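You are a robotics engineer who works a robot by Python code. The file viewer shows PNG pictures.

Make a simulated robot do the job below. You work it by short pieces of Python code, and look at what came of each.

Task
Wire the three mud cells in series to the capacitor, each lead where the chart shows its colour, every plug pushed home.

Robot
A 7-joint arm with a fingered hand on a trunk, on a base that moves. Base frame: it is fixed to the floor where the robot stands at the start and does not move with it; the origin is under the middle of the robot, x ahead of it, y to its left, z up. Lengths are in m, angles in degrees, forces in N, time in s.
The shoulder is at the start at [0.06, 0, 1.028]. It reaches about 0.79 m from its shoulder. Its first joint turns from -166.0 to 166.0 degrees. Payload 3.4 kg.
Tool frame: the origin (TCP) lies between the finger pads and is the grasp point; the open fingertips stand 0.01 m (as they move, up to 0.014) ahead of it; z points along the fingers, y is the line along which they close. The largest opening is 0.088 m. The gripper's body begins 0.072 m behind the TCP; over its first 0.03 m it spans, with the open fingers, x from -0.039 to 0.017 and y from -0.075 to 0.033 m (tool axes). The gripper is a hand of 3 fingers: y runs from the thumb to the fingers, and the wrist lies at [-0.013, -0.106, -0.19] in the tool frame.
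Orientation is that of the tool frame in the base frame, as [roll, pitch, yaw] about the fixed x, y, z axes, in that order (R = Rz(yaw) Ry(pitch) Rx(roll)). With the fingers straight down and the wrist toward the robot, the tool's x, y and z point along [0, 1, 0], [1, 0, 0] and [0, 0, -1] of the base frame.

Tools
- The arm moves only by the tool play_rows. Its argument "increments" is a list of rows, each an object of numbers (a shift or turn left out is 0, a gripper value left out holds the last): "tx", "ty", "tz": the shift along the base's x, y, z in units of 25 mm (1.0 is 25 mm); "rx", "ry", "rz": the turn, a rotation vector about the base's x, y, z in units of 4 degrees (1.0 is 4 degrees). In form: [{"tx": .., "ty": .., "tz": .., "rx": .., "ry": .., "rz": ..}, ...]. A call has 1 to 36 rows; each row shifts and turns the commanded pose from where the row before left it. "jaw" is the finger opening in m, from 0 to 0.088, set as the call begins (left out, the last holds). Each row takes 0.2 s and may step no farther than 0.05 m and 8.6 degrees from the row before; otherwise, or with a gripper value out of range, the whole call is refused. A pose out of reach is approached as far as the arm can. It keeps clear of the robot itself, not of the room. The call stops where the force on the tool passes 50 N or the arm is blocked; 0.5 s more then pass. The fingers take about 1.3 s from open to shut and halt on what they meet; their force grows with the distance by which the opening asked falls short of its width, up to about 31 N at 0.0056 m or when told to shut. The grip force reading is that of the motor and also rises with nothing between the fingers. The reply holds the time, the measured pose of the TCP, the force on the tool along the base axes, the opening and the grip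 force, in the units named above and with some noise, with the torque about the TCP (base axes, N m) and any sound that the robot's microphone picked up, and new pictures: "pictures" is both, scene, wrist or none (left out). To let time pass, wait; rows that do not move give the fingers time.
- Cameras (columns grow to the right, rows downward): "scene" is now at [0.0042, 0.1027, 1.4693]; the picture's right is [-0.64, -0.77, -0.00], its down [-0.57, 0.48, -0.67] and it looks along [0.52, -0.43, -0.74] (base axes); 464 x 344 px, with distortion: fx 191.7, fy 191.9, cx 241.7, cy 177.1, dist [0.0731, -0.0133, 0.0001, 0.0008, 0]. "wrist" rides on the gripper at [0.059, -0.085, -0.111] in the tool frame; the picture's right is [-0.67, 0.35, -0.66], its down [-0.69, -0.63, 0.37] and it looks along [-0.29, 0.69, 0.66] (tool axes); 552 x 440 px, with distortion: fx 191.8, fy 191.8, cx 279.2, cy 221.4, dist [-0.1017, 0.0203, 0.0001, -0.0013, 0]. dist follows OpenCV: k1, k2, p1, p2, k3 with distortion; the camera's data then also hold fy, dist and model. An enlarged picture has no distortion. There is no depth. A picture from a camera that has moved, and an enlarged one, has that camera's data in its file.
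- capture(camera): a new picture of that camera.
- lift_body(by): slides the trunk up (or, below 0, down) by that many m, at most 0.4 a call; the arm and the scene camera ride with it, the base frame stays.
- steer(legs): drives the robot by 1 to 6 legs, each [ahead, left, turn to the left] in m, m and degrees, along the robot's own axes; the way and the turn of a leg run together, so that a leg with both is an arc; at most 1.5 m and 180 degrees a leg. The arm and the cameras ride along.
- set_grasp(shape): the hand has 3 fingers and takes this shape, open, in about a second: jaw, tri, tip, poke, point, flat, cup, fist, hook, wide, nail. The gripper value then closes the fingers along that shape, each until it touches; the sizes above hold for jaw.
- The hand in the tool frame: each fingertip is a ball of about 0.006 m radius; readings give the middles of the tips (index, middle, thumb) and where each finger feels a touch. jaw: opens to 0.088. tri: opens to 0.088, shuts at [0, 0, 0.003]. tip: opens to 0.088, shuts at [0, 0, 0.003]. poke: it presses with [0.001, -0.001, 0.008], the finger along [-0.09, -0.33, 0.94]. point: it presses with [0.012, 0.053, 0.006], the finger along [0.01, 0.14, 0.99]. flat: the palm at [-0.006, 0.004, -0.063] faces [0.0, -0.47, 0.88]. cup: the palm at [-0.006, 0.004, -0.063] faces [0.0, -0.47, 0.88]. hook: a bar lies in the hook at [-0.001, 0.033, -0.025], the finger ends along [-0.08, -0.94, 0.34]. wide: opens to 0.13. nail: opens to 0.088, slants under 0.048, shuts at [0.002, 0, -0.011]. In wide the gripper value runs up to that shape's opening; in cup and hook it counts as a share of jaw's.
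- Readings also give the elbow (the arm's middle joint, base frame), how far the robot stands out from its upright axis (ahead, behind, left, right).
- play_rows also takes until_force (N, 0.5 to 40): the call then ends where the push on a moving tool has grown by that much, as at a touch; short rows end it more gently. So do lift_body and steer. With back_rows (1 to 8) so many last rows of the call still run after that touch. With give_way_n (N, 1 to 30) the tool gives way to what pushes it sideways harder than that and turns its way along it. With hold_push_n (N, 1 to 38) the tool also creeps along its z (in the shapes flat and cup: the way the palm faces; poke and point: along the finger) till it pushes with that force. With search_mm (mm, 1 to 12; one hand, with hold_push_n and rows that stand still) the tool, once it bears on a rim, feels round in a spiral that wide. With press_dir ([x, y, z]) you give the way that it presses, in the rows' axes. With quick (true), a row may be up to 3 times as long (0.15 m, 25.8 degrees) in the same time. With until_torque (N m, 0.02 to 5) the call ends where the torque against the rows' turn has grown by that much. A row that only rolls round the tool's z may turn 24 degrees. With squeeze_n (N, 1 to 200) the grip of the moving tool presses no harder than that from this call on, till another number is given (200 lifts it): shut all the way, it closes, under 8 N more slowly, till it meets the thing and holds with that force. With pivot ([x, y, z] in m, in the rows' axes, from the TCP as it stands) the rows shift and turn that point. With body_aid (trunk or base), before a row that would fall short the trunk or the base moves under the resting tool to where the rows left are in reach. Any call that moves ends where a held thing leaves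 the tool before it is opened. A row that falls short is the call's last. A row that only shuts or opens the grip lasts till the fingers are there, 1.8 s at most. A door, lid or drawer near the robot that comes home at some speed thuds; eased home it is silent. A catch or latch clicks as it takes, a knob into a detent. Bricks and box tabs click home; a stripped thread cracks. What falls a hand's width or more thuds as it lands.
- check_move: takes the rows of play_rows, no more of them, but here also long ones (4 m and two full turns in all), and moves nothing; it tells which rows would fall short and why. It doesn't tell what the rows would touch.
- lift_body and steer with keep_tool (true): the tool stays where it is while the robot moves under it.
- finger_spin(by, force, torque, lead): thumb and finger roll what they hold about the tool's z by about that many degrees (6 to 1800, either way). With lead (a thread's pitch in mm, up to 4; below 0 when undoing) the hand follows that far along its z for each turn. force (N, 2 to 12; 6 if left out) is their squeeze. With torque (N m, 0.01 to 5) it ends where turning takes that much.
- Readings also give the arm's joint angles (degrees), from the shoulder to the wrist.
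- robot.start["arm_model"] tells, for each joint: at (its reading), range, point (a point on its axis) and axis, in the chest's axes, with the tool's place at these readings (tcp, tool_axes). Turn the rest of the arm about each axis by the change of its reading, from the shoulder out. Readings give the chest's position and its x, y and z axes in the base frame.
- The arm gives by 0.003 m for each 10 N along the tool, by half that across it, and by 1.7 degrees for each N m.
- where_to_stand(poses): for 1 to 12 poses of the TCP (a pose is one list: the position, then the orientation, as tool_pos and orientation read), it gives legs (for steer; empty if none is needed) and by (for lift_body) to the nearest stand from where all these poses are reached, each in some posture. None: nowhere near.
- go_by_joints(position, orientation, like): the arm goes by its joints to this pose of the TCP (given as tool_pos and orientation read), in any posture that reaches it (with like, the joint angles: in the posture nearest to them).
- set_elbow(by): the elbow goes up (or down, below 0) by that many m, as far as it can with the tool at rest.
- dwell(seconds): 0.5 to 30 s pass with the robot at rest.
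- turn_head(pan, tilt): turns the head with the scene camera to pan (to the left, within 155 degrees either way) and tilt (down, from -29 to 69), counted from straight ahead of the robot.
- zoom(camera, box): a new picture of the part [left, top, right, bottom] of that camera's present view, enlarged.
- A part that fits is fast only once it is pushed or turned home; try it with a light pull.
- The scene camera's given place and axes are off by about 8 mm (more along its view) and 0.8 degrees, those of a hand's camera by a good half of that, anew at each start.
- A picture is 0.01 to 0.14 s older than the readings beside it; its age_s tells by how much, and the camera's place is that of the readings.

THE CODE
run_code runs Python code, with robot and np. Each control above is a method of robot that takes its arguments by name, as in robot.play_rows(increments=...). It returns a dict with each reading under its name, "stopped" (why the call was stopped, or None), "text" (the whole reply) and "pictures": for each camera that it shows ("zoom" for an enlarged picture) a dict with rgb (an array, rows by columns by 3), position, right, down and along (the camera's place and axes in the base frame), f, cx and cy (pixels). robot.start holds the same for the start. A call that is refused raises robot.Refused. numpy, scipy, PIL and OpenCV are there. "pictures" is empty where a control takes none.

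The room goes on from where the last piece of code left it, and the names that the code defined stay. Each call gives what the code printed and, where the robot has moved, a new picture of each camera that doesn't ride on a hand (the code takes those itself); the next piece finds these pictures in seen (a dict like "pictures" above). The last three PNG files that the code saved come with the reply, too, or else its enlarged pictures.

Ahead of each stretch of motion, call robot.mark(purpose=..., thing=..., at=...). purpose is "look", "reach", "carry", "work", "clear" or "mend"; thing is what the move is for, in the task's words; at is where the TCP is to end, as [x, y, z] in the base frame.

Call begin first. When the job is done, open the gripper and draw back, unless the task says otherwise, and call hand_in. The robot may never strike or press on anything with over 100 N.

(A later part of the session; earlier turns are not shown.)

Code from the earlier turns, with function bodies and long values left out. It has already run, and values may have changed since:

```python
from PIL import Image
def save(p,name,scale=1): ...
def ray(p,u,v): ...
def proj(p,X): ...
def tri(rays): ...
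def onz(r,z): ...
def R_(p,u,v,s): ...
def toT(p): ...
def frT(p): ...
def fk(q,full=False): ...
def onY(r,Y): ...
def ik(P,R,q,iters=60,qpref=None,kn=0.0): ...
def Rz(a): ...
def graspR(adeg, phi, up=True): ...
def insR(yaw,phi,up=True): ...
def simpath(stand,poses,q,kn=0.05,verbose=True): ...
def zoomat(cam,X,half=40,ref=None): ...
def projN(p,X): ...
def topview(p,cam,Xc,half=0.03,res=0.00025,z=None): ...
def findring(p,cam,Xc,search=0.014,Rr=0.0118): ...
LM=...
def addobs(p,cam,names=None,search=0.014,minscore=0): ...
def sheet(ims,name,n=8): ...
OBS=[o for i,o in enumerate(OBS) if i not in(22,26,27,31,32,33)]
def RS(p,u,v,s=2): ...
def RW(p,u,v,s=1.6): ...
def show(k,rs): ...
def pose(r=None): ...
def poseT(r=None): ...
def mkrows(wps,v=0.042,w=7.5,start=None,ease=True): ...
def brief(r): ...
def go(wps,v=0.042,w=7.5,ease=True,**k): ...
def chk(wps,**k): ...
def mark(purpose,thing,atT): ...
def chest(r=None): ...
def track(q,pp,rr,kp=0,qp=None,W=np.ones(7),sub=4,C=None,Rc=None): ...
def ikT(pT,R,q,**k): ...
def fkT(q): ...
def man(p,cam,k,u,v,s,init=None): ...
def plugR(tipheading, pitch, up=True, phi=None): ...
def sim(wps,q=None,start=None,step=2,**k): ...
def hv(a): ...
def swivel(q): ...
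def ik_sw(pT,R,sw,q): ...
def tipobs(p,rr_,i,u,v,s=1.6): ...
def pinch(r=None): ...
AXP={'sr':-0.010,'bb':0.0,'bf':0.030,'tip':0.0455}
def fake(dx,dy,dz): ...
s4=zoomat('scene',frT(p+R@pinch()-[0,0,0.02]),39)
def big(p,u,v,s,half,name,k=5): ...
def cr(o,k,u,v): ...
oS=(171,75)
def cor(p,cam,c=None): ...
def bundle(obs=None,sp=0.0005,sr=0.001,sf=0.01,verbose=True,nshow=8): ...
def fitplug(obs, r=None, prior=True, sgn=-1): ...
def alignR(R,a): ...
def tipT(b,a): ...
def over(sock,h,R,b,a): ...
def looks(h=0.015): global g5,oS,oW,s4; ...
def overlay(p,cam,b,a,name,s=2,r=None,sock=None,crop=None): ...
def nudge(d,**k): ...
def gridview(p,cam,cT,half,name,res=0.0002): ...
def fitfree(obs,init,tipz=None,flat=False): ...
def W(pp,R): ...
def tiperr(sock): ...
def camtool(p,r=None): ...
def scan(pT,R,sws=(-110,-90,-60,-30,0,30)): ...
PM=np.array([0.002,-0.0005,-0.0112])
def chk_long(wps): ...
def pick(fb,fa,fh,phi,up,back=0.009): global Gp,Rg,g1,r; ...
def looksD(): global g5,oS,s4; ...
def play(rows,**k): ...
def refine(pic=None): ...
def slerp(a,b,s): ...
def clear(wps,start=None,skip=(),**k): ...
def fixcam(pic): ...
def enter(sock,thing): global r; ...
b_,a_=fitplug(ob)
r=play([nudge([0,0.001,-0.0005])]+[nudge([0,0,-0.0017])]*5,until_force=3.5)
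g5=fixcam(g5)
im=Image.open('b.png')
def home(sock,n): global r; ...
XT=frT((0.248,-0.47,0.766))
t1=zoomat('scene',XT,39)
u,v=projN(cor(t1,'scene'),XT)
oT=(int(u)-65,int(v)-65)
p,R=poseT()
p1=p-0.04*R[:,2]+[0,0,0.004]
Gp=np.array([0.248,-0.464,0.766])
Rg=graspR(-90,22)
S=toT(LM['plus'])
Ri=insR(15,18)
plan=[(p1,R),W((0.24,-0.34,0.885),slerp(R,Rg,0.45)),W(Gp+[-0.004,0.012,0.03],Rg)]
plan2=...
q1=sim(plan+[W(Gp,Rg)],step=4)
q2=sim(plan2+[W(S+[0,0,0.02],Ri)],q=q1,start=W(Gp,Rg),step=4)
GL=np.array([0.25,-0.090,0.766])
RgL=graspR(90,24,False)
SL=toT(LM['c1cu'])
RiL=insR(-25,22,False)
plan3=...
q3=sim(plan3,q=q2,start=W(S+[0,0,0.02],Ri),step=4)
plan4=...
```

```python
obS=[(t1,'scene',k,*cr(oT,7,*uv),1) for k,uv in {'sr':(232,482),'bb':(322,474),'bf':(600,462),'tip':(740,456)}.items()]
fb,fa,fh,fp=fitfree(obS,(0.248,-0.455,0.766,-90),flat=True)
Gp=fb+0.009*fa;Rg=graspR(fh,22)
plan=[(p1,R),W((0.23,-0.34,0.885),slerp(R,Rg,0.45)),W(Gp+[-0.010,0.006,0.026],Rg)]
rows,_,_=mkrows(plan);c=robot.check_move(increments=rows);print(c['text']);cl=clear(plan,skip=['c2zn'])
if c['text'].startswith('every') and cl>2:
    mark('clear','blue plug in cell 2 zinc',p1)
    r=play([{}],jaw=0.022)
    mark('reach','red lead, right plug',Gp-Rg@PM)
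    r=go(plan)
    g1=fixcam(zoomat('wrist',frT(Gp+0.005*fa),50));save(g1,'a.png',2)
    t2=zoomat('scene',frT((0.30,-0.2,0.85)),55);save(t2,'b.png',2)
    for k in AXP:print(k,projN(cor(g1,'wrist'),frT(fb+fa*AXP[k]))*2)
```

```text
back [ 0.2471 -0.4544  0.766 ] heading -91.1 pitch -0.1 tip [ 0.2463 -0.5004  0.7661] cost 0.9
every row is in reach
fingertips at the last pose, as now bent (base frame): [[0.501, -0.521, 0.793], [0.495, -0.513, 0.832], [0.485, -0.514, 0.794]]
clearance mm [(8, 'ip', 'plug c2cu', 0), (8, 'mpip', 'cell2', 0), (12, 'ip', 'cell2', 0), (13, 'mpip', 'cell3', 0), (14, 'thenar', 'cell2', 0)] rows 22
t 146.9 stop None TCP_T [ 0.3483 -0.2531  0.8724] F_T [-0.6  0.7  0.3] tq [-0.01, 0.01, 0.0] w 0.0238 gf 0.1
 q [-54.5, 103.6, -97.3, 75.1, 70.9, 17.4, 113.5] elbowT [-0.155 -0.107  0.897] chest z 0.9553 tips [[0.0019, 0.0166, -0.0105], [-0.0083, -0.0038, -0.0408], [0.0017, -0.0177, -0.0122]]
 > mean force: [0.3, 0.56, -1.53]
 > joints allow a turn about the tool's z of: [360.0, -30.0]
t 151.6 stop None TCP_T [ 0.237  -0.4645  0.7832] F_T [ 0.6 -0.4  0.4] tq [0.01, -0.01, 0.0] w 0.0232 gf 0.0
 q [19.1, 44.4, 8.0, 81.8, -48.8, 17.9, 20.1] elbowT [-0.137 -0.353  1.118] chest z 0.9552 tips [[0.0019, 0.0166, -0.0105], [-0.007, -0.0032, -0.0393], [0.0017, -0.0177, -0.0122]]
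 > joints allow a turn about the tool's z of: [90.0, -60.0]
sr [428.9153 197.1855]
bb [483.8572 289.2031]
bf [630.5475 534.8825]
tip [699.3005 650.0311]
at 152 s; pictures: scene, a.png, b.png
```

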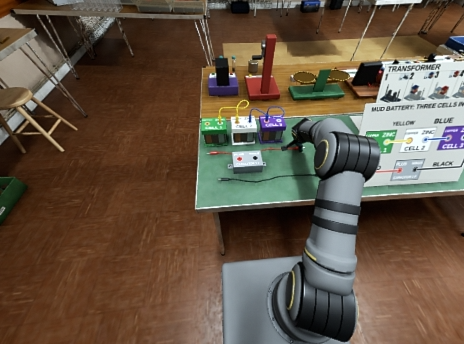

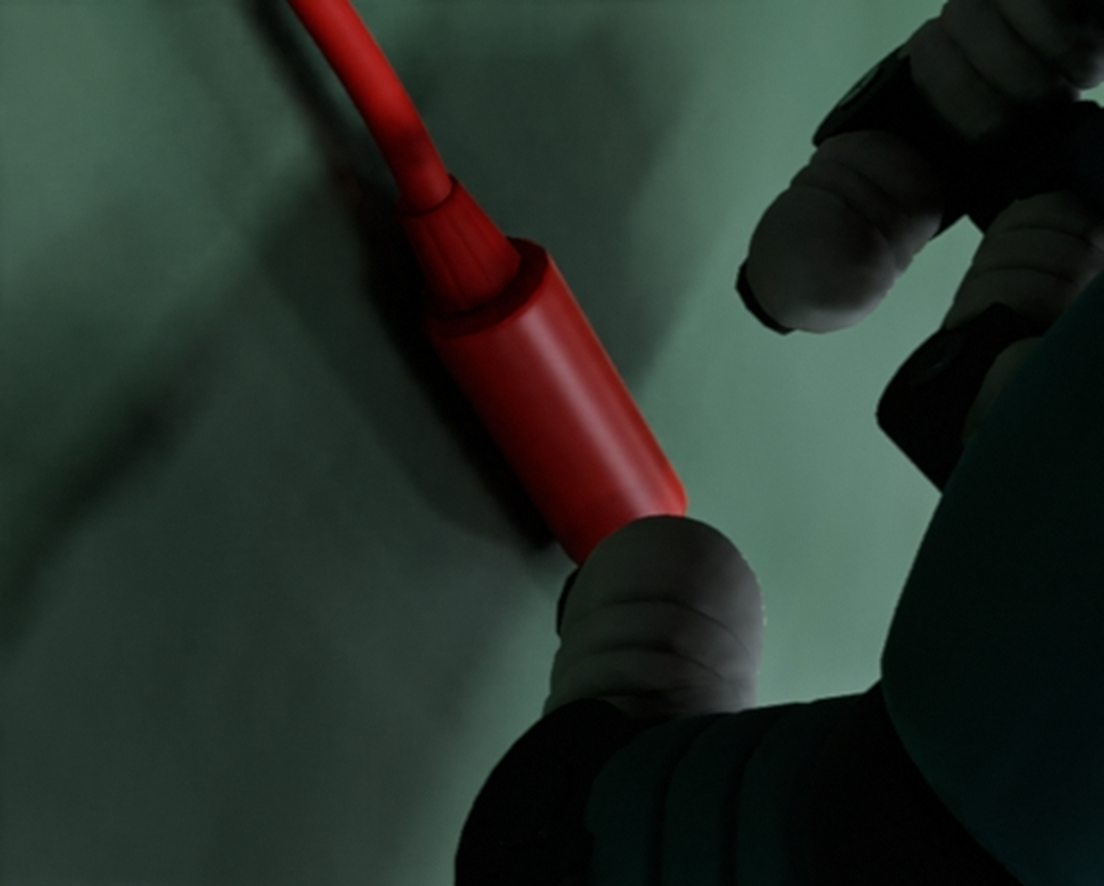

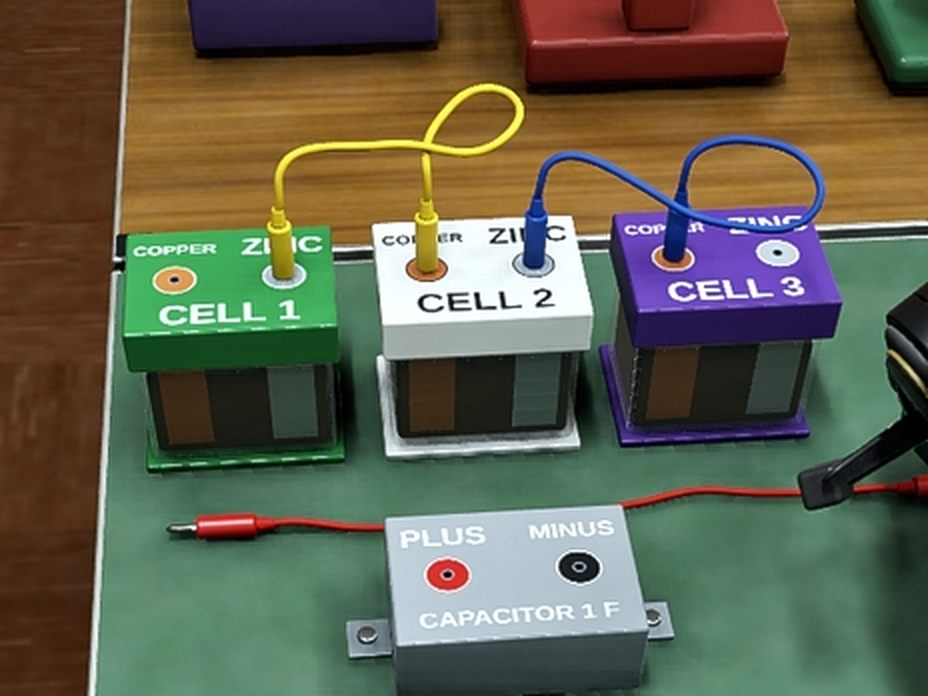

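```python
pick(fb,fa,fh,22,True)
p,R=poseT();e=p+R@pinch()-Gp
if r['stopped'] and np.abs(e).max()<0.003:
    r=play([{}],jaw=0.0,squeeze_n=8,hold_push_n=3)
    g1=zoomat('wrist',frT(Gp),50);save(g1,'b.png',2)
```

```text
t 152.5 stop None TCP_T [ 0.247  -0.4691  0.7631] F_T [ 0.3  0.3 -0.4] tq [0.02, 0.01, -0.01] w 0.0232 gf 0.1
 q [18.5, 49.0, 7.2, 77.6, -49.0, 17.3, 20.3] elbowT [-0.124 -0.357  1.102] chest z 0.9552 tips [[0.0019, 0.0166, -0.0105], [-0.007, -0.0032, -0.0393], [0.0017, -0.0177, -0.0122]]
 > joints allow a turn about the tool's z of: [90.0, -60.0]
t 154.3 stop stopped in row 6: the force on the tool changed by as much as was asked; the commanded pose now lies on the row's line, as far along as the tool got TCP_T [ 0.2478 -0.469   0.7567] F_T [0.1 1.  2.1] tq [0.04, -0.04, 0.02] w 0.0222 gf 0.1
 q [18.0, 49.9, 6.4, 77.2, -49.2, 16.5, 20.9] elbowT [-0.12  -0.353  1.097] chest z 0.9552 tips [[0.0019, 0.0166, -0.0105], [-0.007, -0.0032, -0.0393], [0.0008, -0.0182, -0.0111]]
 > touch: [[0.0052, 0.0144, -0.0035], -, [0.0058, -0.0142, -0.0053]]
 > joints allow a turn about the tool's z of: [90.0, -60.0]
 > stopped in row 6: the force on the tool changed by as much as was asked; the commanded pose now lies on the row's line, as far along as the tool got
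pinch-G [ 0.0001 -0.0003  0.0002]
t 155.2 stop None TCP_T [ 0.2478 -0.4688  0.7572] F_T [1.  0.5 3.2] tq [0.03, -0.03, 0.01] w 0.0093 gf 6.2
 q [18.0, 49.9, 6.4, 77.2, -49.2, 16.6, 20.9] elbowT [-0.12  -0.353  1.097] chest z 0.9552 tips [[0.0027, 0.0088, -0.0101], [-0.007, -0.0032, -0.0393], [0.0016, -0.0123, -0.011]]
 > touch: [[0.0038, 0.0053, -0.0071], -, [0.0042, -0.0076, -0.0077]]
 > joints allow a turn about the tool's z of: [90.0, -60.0]
at 155 s; pictures: scene, a.png, b.png
```

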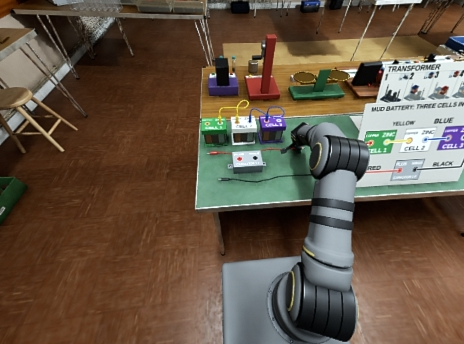

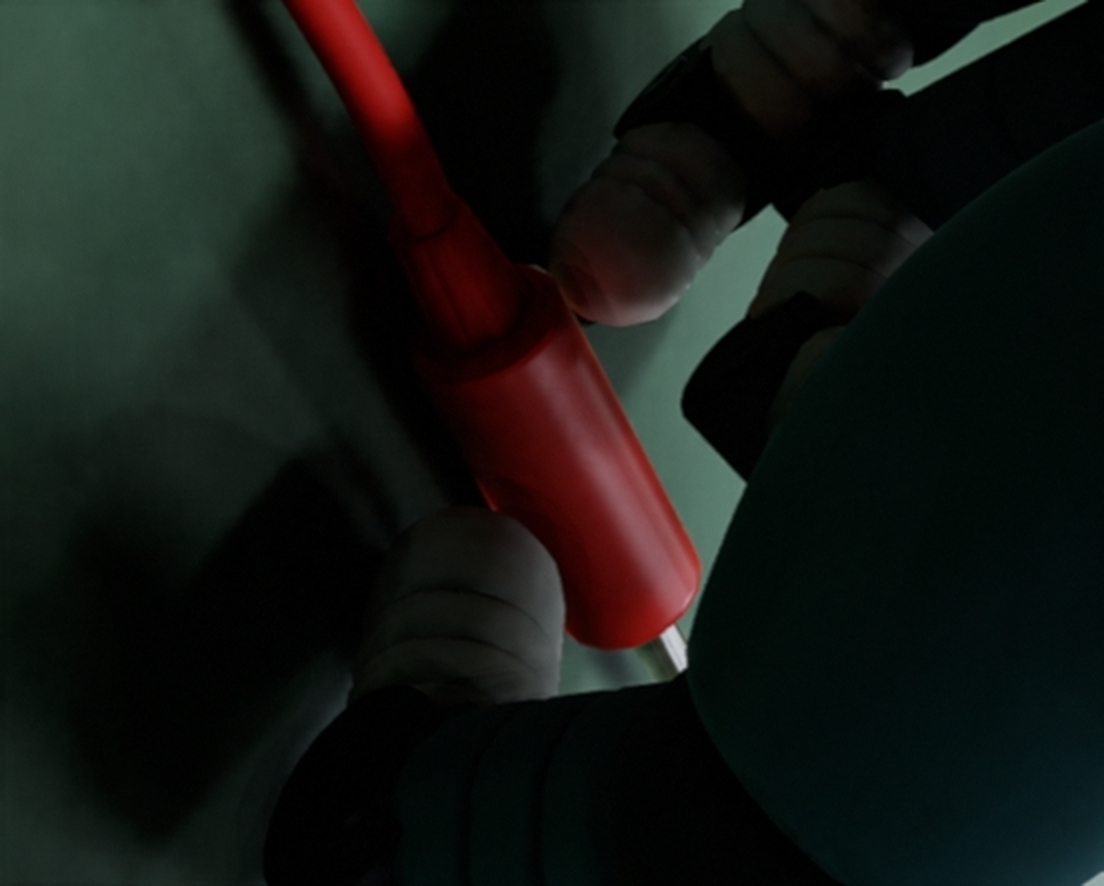

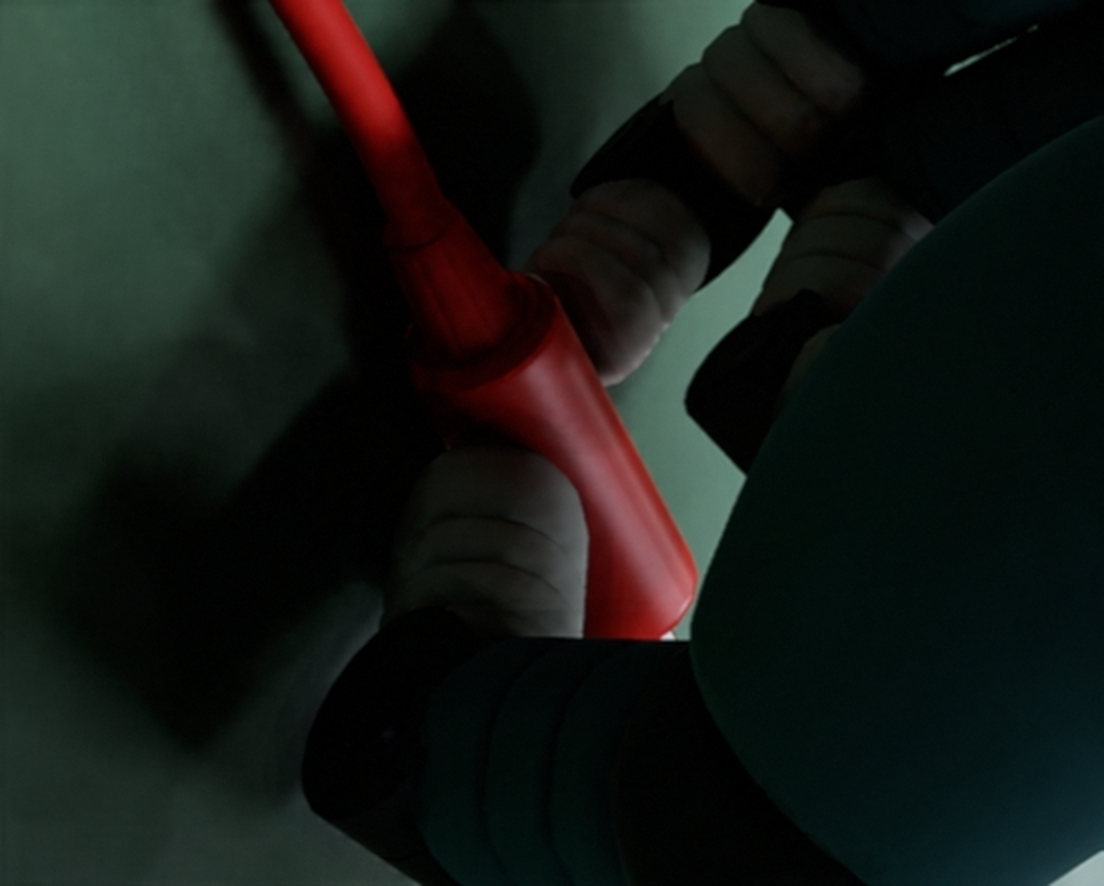

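```python
pm=np.array([0.0025,-0.0022,-0.0113]);S=toT(LM['plus']);Ri=insR(15,18)
plan2=[W(Gp+[-0.002,0.002,0.025],Rg),W((0.215,-0.405,0.88),plugR(-112,22,phi=21)),W((0.175,-0.275,0.895),plugR(-148,68,phi=19)),W(S+[-0.002,0,0.048],Ri)]
rows,_,_=mkrows(plan2,v=0.033);c=robot.check_move(increments=rows);print(c['text']);cl=clear(plan2);sim(plan2,step=4)
if c['text'].startswith('every') and cl>-1:
    mark('carry','red lead, first plug to capacitor plus',S+[0.011,0,0.02])
    r=play(rows,jaw=0.0,squeeze_n=200)
    looks();g5=fixcam(g5);t2=zoomat('scene',frT((0.22,-0.2,0.83)),55);save(t2,'c.png',2)
```

```text
every row is in reach
fingertips at the last pose, as now bent (base frame): [[0.53, -0.257, 0.854], [0.5, -0.241, 0.854], [0.532, -0.235, 0.853]]
clearance mm [(1, 'ip', 'table', 0), (7, 'pip', 'table', 0), (21, 'mpip', 'table', 0), (25, 'mcp', 'cell3', 2), (29, 'thenar', 'table', 0)] rows 22
0 [ 19  48   8  78 -49  18  19] tcp [ 0.25 -0.47  0.77] err 0 el [-0.13 -0.36  1.1 ] wr [ 0.14 -0.41  0.95]
4 [ 24  35  17  82 -35  29  22] tcp [ 0.23 -0.43  0.85] err 0 el [-0.17 -0.35  1.15] wr [ 0.13 -0.39  1.04]
8 [ 25  25  18  94 -22  24  43] tcp [ 0.21 -0.38  0.88] err 0 el [-0.2  -0.34  1.18] wr [ 0.09 -0.37  1.06]
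12 [  6  15   0 112 -25   7  76] tcp [ 0.19 -0.32  0.88] err 0 el [-0.23 -0.3   1.2 ] wr [ 0.04 -0.33  1.04]
16 [-69  31 -68 125  -2 -13  99] tcp [ 0.18 -0.26  0.88] err 0 el [-0.25 -0.17  1.17] wr [-0.01 -0.25  0.99]
20 [-90  72 -73 123  43 -10 115] tcp [ 0.18 -0.2   0.85] err 0 el [-0.3  -0.04  1.03] wr [-0.03 -0.15  0.91]
21 [-92  79 -74 121  49  -6 117] tcp [ 0.18 -0.19  0.85] err 0 el [-0.31 -0.03  1.  ] wr [-0.03 -0.14  0.9 ]
t 160.3 stop None TCP_T [ 0.176  -0.1915  0.8484] F_T [0.7 0.2 0.2] tq [-0.02, -0.01, -0.02] w 0.0053 gf 13.7
 q [-91.8, 79.2, -74.5, 120.6, 46.0, -5.5, 120.2] elbowT [-0.305 -0.034  0.997] chest z 0.9556 tips [[0.0026, 0.007, -0.0108], [-0.0076, -0.0013, -0.05], [0.0041, -0.011, -0.0112]]
 > touch: [[0.0025, 0.0044, -0.0101], -, [0.0033, -0.0069, -0.0098]]
 > joints allow a turn about the tool's z of: [350.0, -40.0]
b.png origin 148 94 k 7
at 160 s; pictures: scene, a.png, b.png, c.png
```

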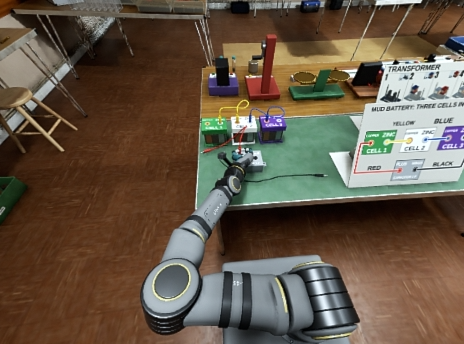

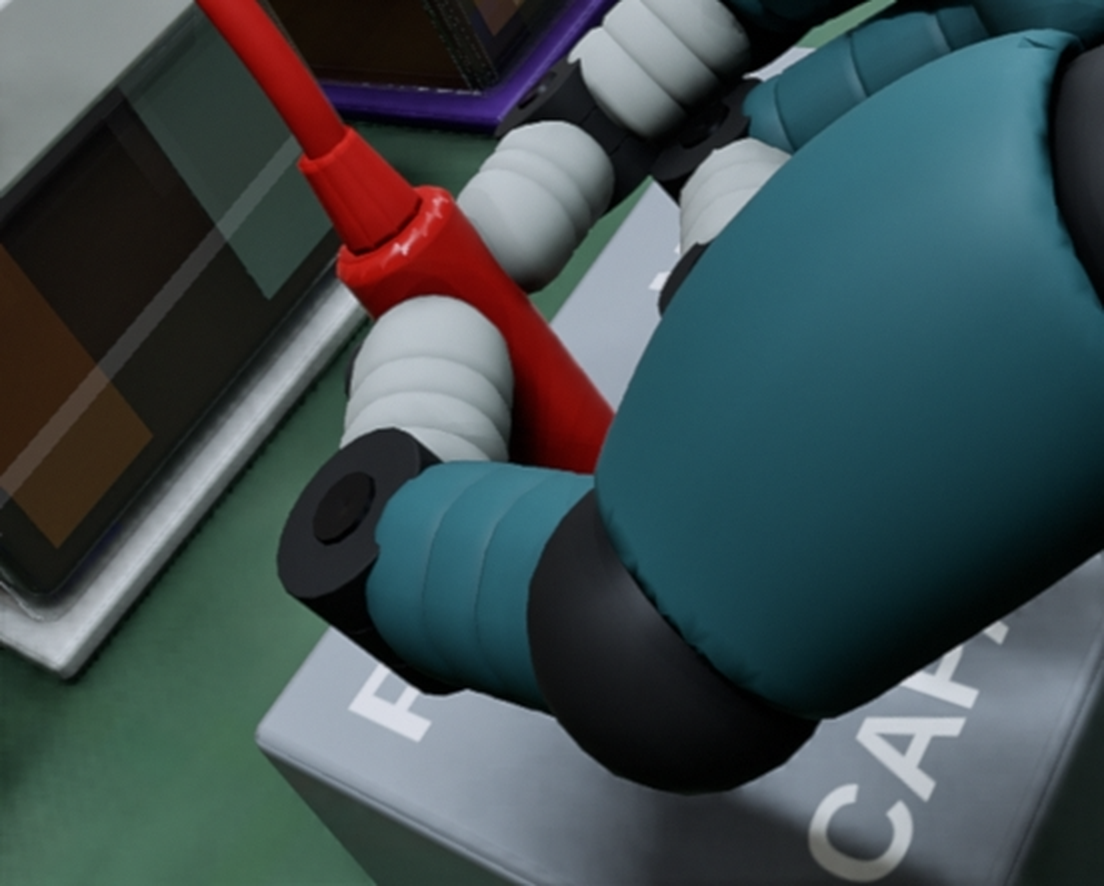

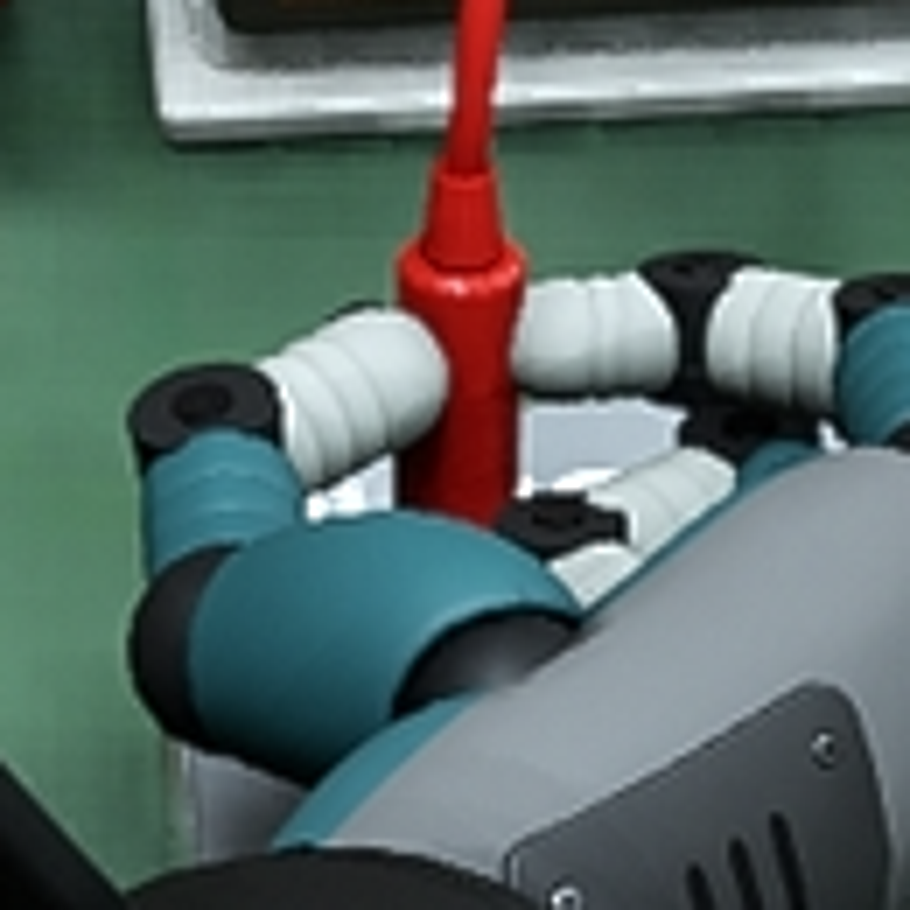

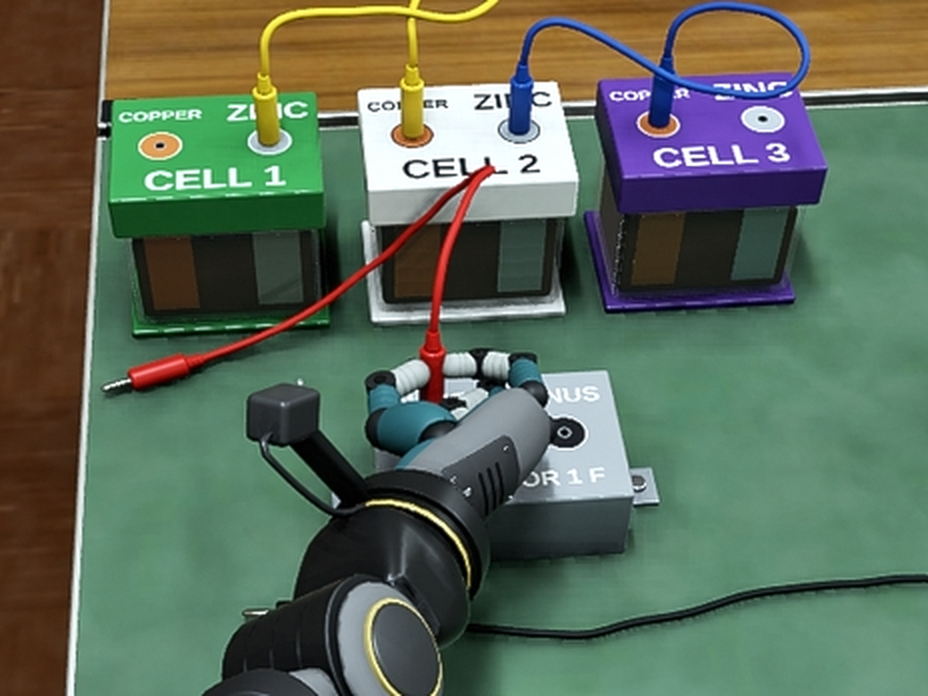

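```python
ob=[(g5,'wrist','sr',326,153,2),(g5,'wrist','bb',394,232,2)]+[(g5,'wrist','edge',*uv,2) for uv in[(465,215),(548,324),(612,411),(355,297),(372,319)]]
ob+=[(s4,'scene','sr',*cr(oS,7,464,172),1),(s4,'scene','bb',*cr(oS,7,461,262),1),(s4,'scene','ax',*cr(oS,7,456,485),1)]
b_,a_=fitplug(ob);print(S)
def ovs(sock):
    overlay(g5,'wrist',b_,a_,'a.png',sock=sock)
    overlay(s4,'scene',b_,a_,'b.png',s=6,sock=sock);im=Image.open('b.png');im.crop((oS[0]*6,oS[1]*6,oS[0]*6+780,oS[1]*6+780)).save('b.png')
ovs('plus')
```

```text
back [ 0.0123 -0.0016 -0.0097] axis [-0.9882 -0.0583  0.1415] phi 8.1 side -3.3 pinch from back 0.0087 off [-0.0004  0.0001 -0.0025] cost 5.1 | axis_T [-0.1843  0.015  -0.9828] tip_T [ 0.1619 -0.1907  0.8179]
[ 0.1675 -0.192   0.8064]
at 160 s; pictures: a.png, b.png
```

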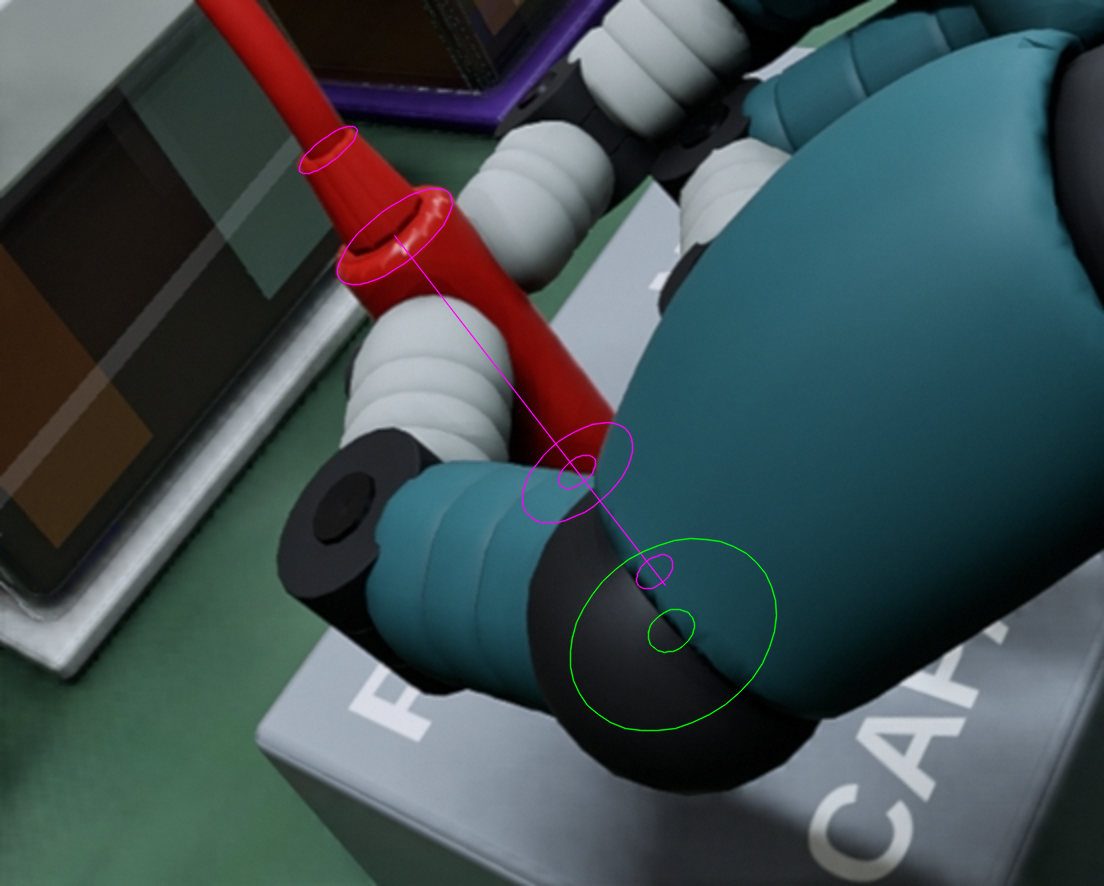

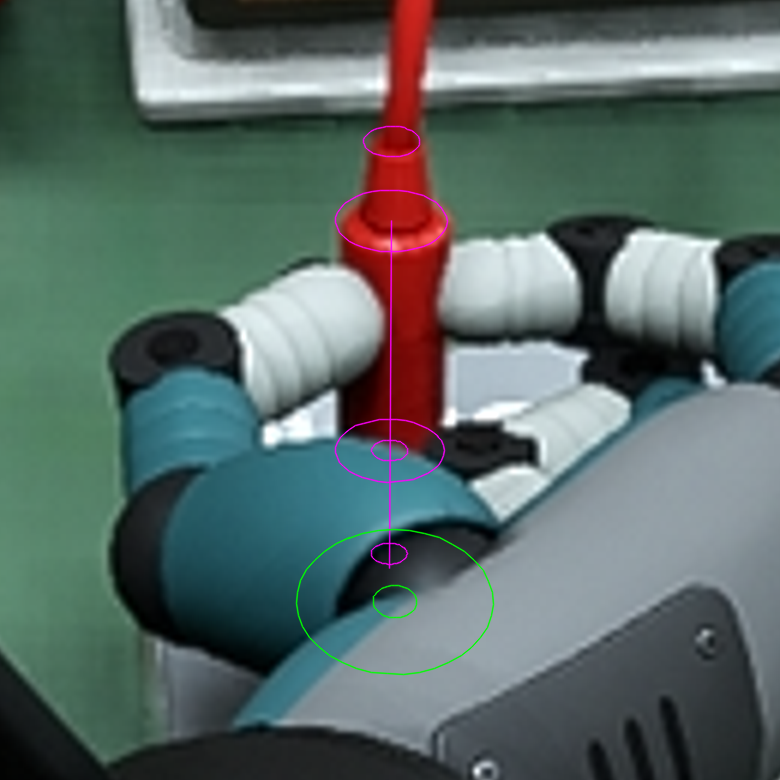

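```python
p,R=poseT();Ri=alignR(R,a_)
plan=[(over('plus',0.003,Ri,b_,a_),Ri)];full=plan+[(over('plus',-0.018,Ri,b_,a_),Ri)];cl=clear(full);chk(full,v=0.004,w=3)
mark('work','red plug into capacitor plus',over('plus',-0.016,Ri,b_,a_))
r=go(plan,v=0.004,w=3,ease=False)
tiperr('plus');looks();g5=fixcam(g5);ovs('plus')
```

```text
clearance mm [(3, 'mpip', 'cap', 4), (6, 'mmcp', 'cap', 4), (6, 'thenar', 'cap', 4), (9, 'ip', 'cap', 4), (15, 'pip', 'cap', 4)] rows 4
11 every row is in reach
fingertips at the last pose, as now bent (base frame): [[0.528, -0.255, 0.825], [0.489, -0.242, 0.821], [0.529, -0.237, 0.825]]
t 162.5 stop None TCP_T [ 0.1759 -0.193   0.8431] F_T [-0.5  0.2 -0.2] tq [0.03, 0.04, 0.03] w 0.0058 gf 14.2
 q [-95.8, 100.3, -75.4, 119.1, 60.7, -4.1, 127.7] elbowT [-0.324 -0.035  0.899] chest z 0.9556 tips [[0.0026, 0.007, -0.0108], [-0.0073, -0.0007, -0.0486], [0.0031, -0.0108, -0.0124]]
 > touch: [[0.0027, 0.0031, -0.01], -, [0.0023, -0.0067, -0.0101]]
 > joints allow a turn about the tool's z of: [80.0, -10.0]
tip-socket [ 0.0001 -0.0007  0.0042]
b.png origin 148 95 k 7
at 162 s; pictures: scene, a.png, b.png
```

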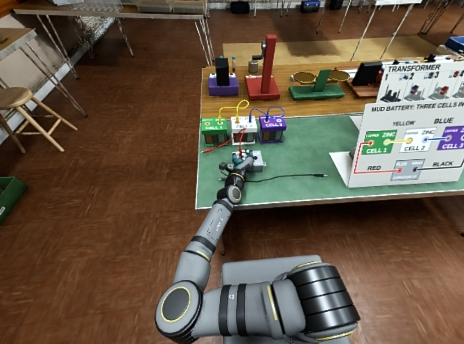

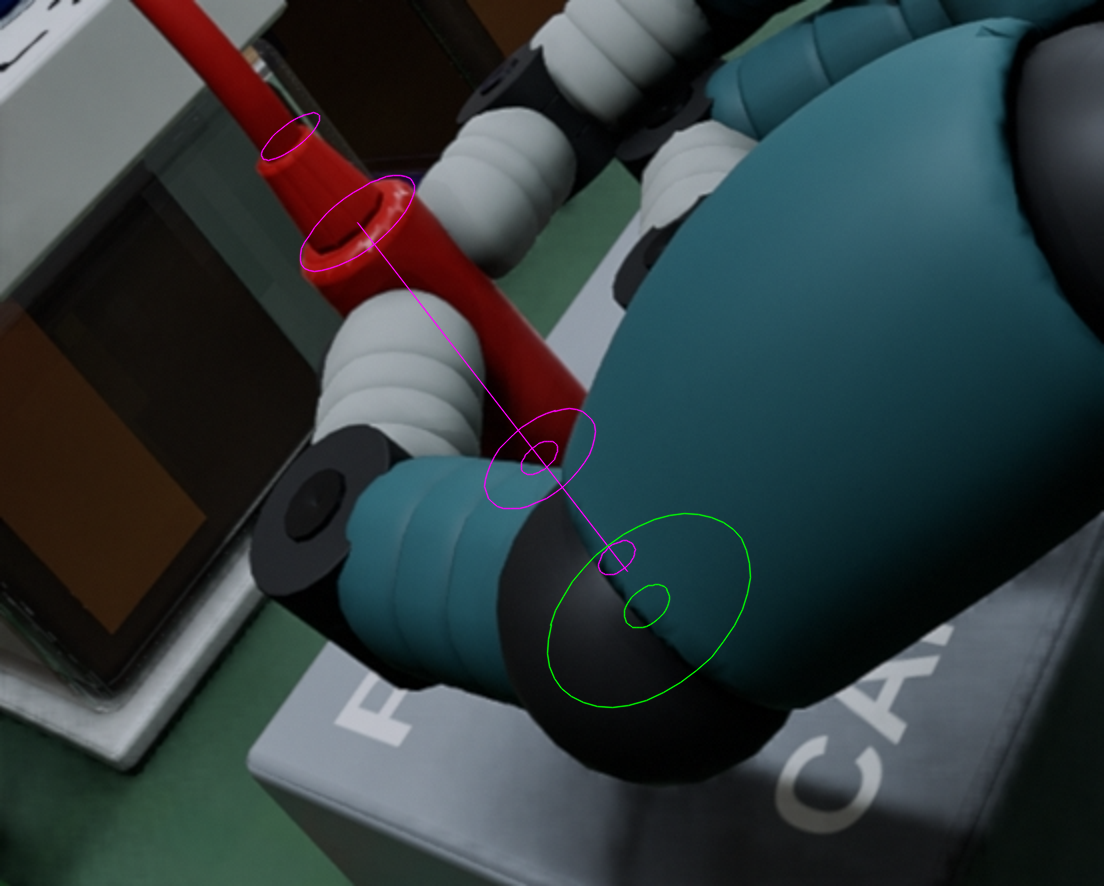

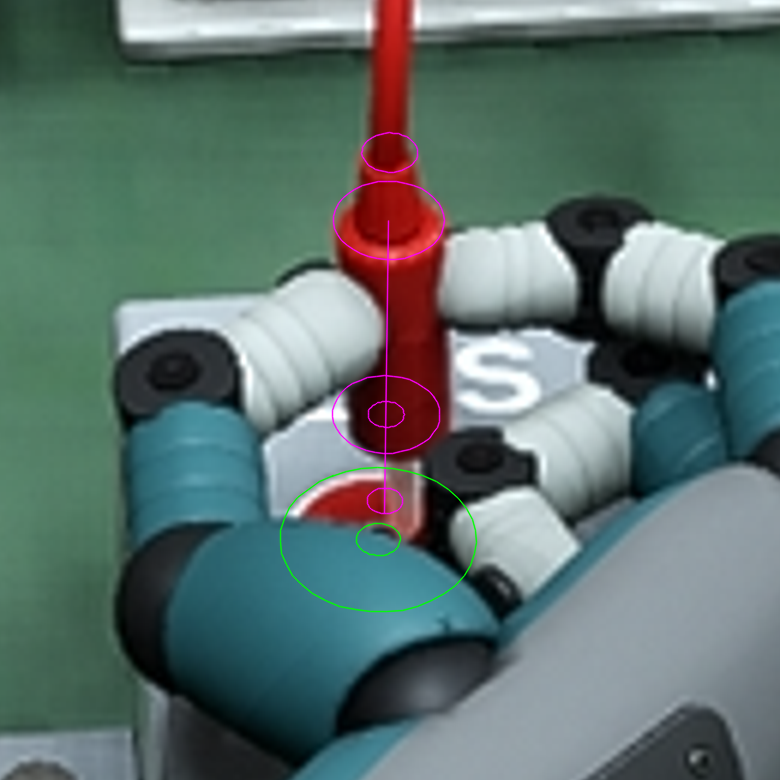

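```python
save(g5,'a.png',2)
X=frT(toT(LM['plus'])+[0,0,0.022]);u,v=projN(cor(s4,'scene'),X);big(s4,u,v,1,42,'b.png',11);oZ=(int(u)-42,int(v)-42)
print((projN(cor(s4,'scene'),LM['plus'])-oZ+.5)*11-.5)
ims=[];n0=len(OBS);ims=addobs(s4,'scene',['c2cu','minus','c1cu','c3zn'],search=0.004);
for pp_,cam,k,uv in OBS[n0:]:print(k,uv-projN(cor(s4,'scene'),LM[k]))
del OBS[n0:]
```

```text
b.png origin 168 119 k 11
[473.2238 724.2816]
minus [0.303  0.5918]
at 162 s; pictures: a.png, b.png
```

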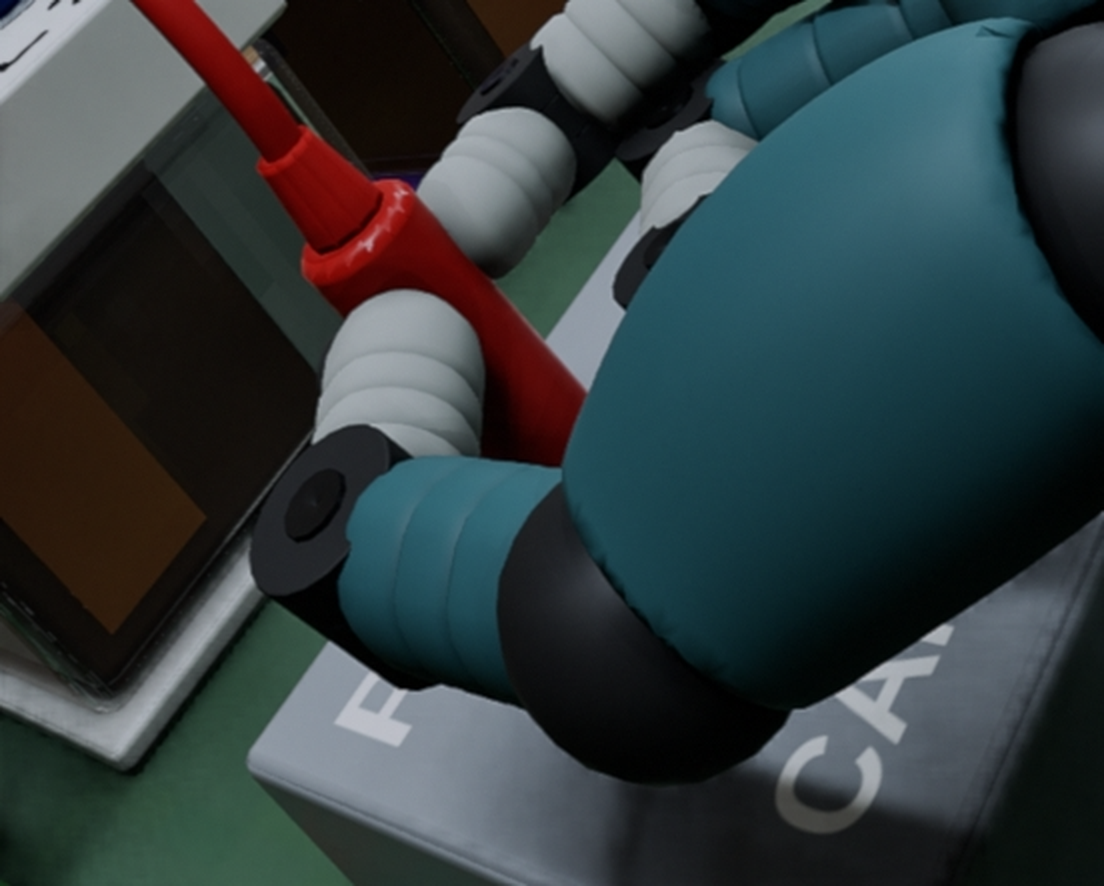

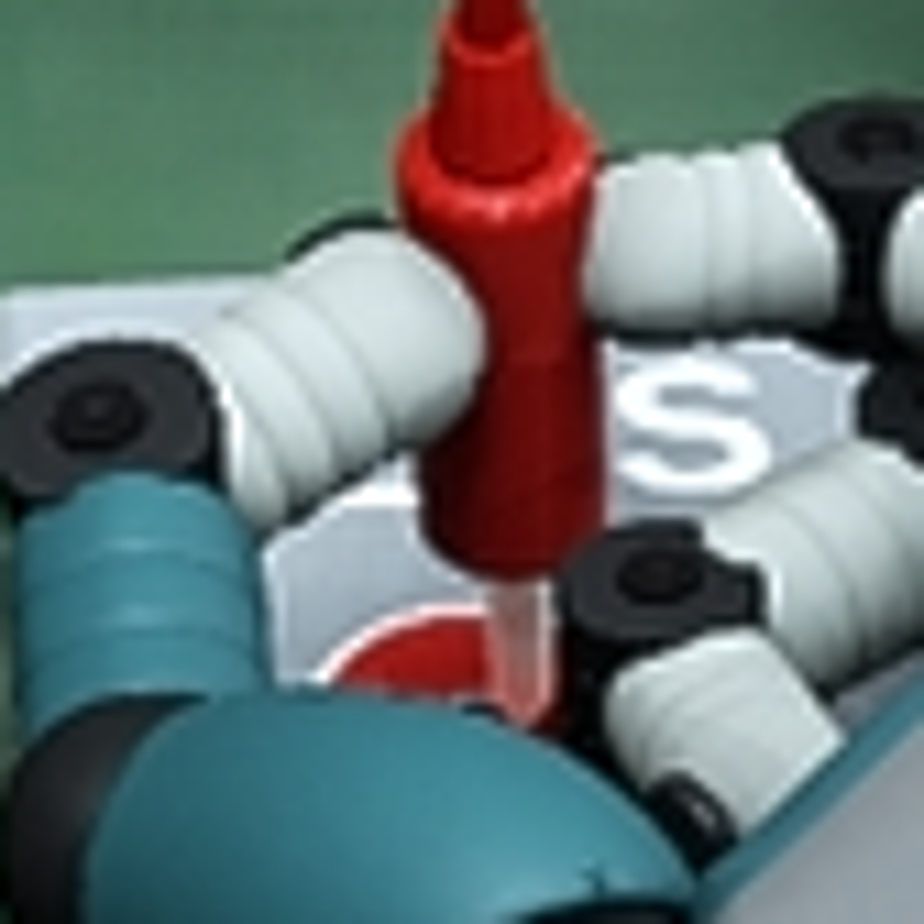

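```python
ob=[(g5,'wrist','sr',283,149,2),(g5,'wrist','bb',356,227,2)]+[(g5,'wrist','edge',*uv,2) for uv in[(425,205),(520,316),(584,391),(318,292),(340,316)]]
ob+=[(s4,'scene',k,*cr(oZ,11,u-3,v-6),1) for k,(u,v) in {'sr':(489,38),'bb':(496,160),'bf':(514,515),'tip':(528,728)}.items()]
b_,a_=fitplug(ob);tiperr('plus');ovs('plus')
```

```text
back [ 0.0119 -0.0021 -0.0094] axis [-0.9954 -0.0262  0.0925] phi 5.3 side -1.5 pinch from back 0.0088 off [-0.0003  0.0004 -0.003 ] cost 6.7 | axis_T [-0.0405 -0.0424 -0.9983] tip_T [ 0.166  -0.1942  0.8101]
tip-socket [-0.0015 -0.0022  0.0038]
at 162 s; pictures: a.png, b.png
```

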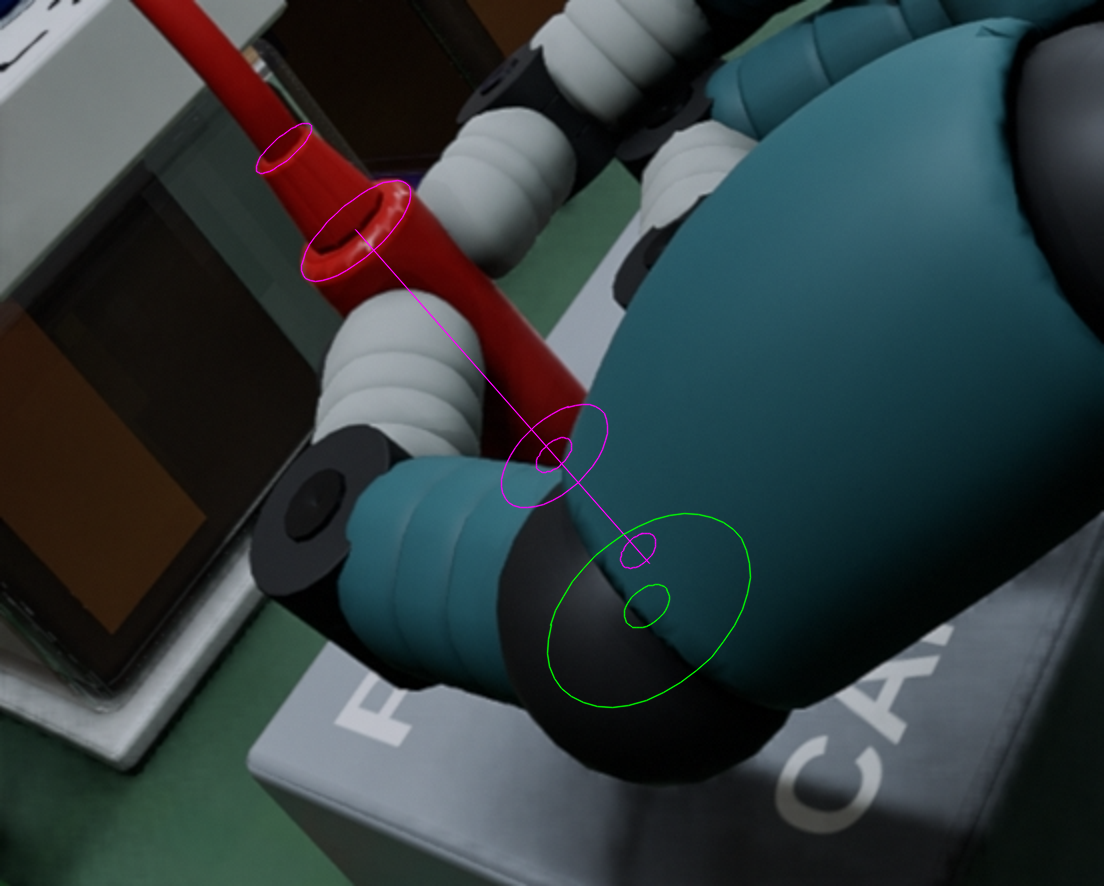

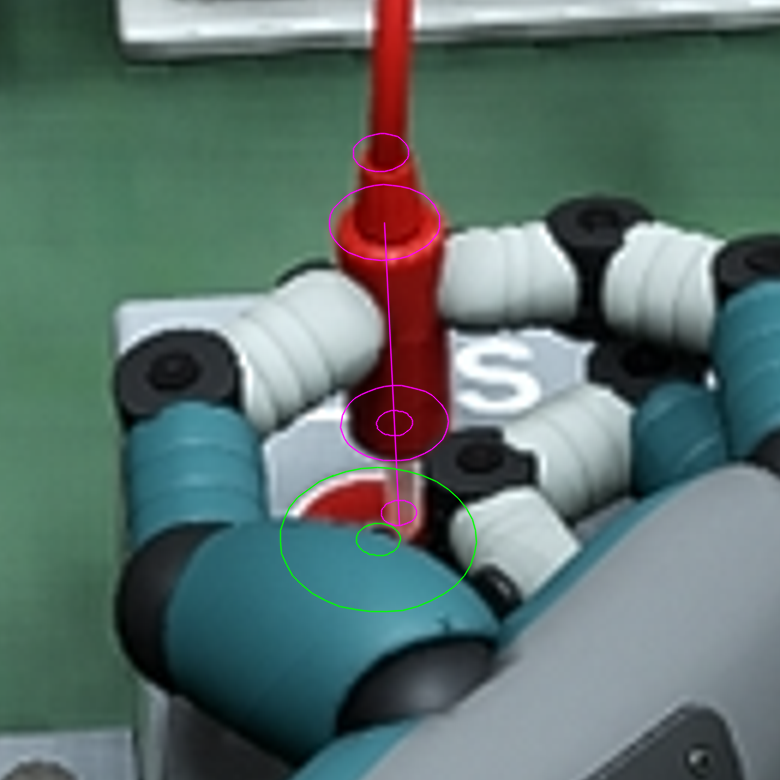

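```python
r=play([nudge([0.0011,0.0015,-0.0005])]*2)
tiperr('plus');looks();g5=fixcam(g5);overlay(g5,'wrist',b_,a_,'a.png',sock='plus')
X=frT(toT(LM['plus'])+[0,0,0.022]);u,v=projN(cor(s4,'scene'),X);big(s4,u,v,1,42,'b.png',11);oZ=(int(u)-42,int(v)-42)
print((projN(cor(s4,'scene'),LM['plus'])-oZ+.5)*11-.5)
uv,_,_=findring(s4,'scene',LM['minus'],0.004);print((uv-projN(cor(s4,'scene'),LM['minus']))*11)
```

```text
t 163.4 stop None TCP_T [ 0.179  -0.19    0.8398] F_T [ 0.2  0.4 -0.2] tq [0.0, -0.01, 0.03] w 0.0059 gf 14.0
 q [-95.9, 101.8, -76.0, 118.2, 61.5, -2.8, 127.9] elbowT [-0.324 -0.038  0.895] chest z 0.9556 tips [[0.0026, 0.007, -0.0108], [-0.0073, -0.0007, -0.0486], [0.0031, -0.0108, -0.0124]]
 > touch: [[0.0034, 0.0034, -0.0094], -, [0.0017, -0.0068, -0.0101]]
 > joints allow a turn about the tool's z of: [80.0, -10.0]
tip-socket [0.0016 0.0008 0.0005]
b.png origin 148 95 k 7
b.png origin 173 119 k 11
[474.3238 719.8816]
[3.5512 6.1439]
at 163 s; pictures: scene, a.png, b.png
```

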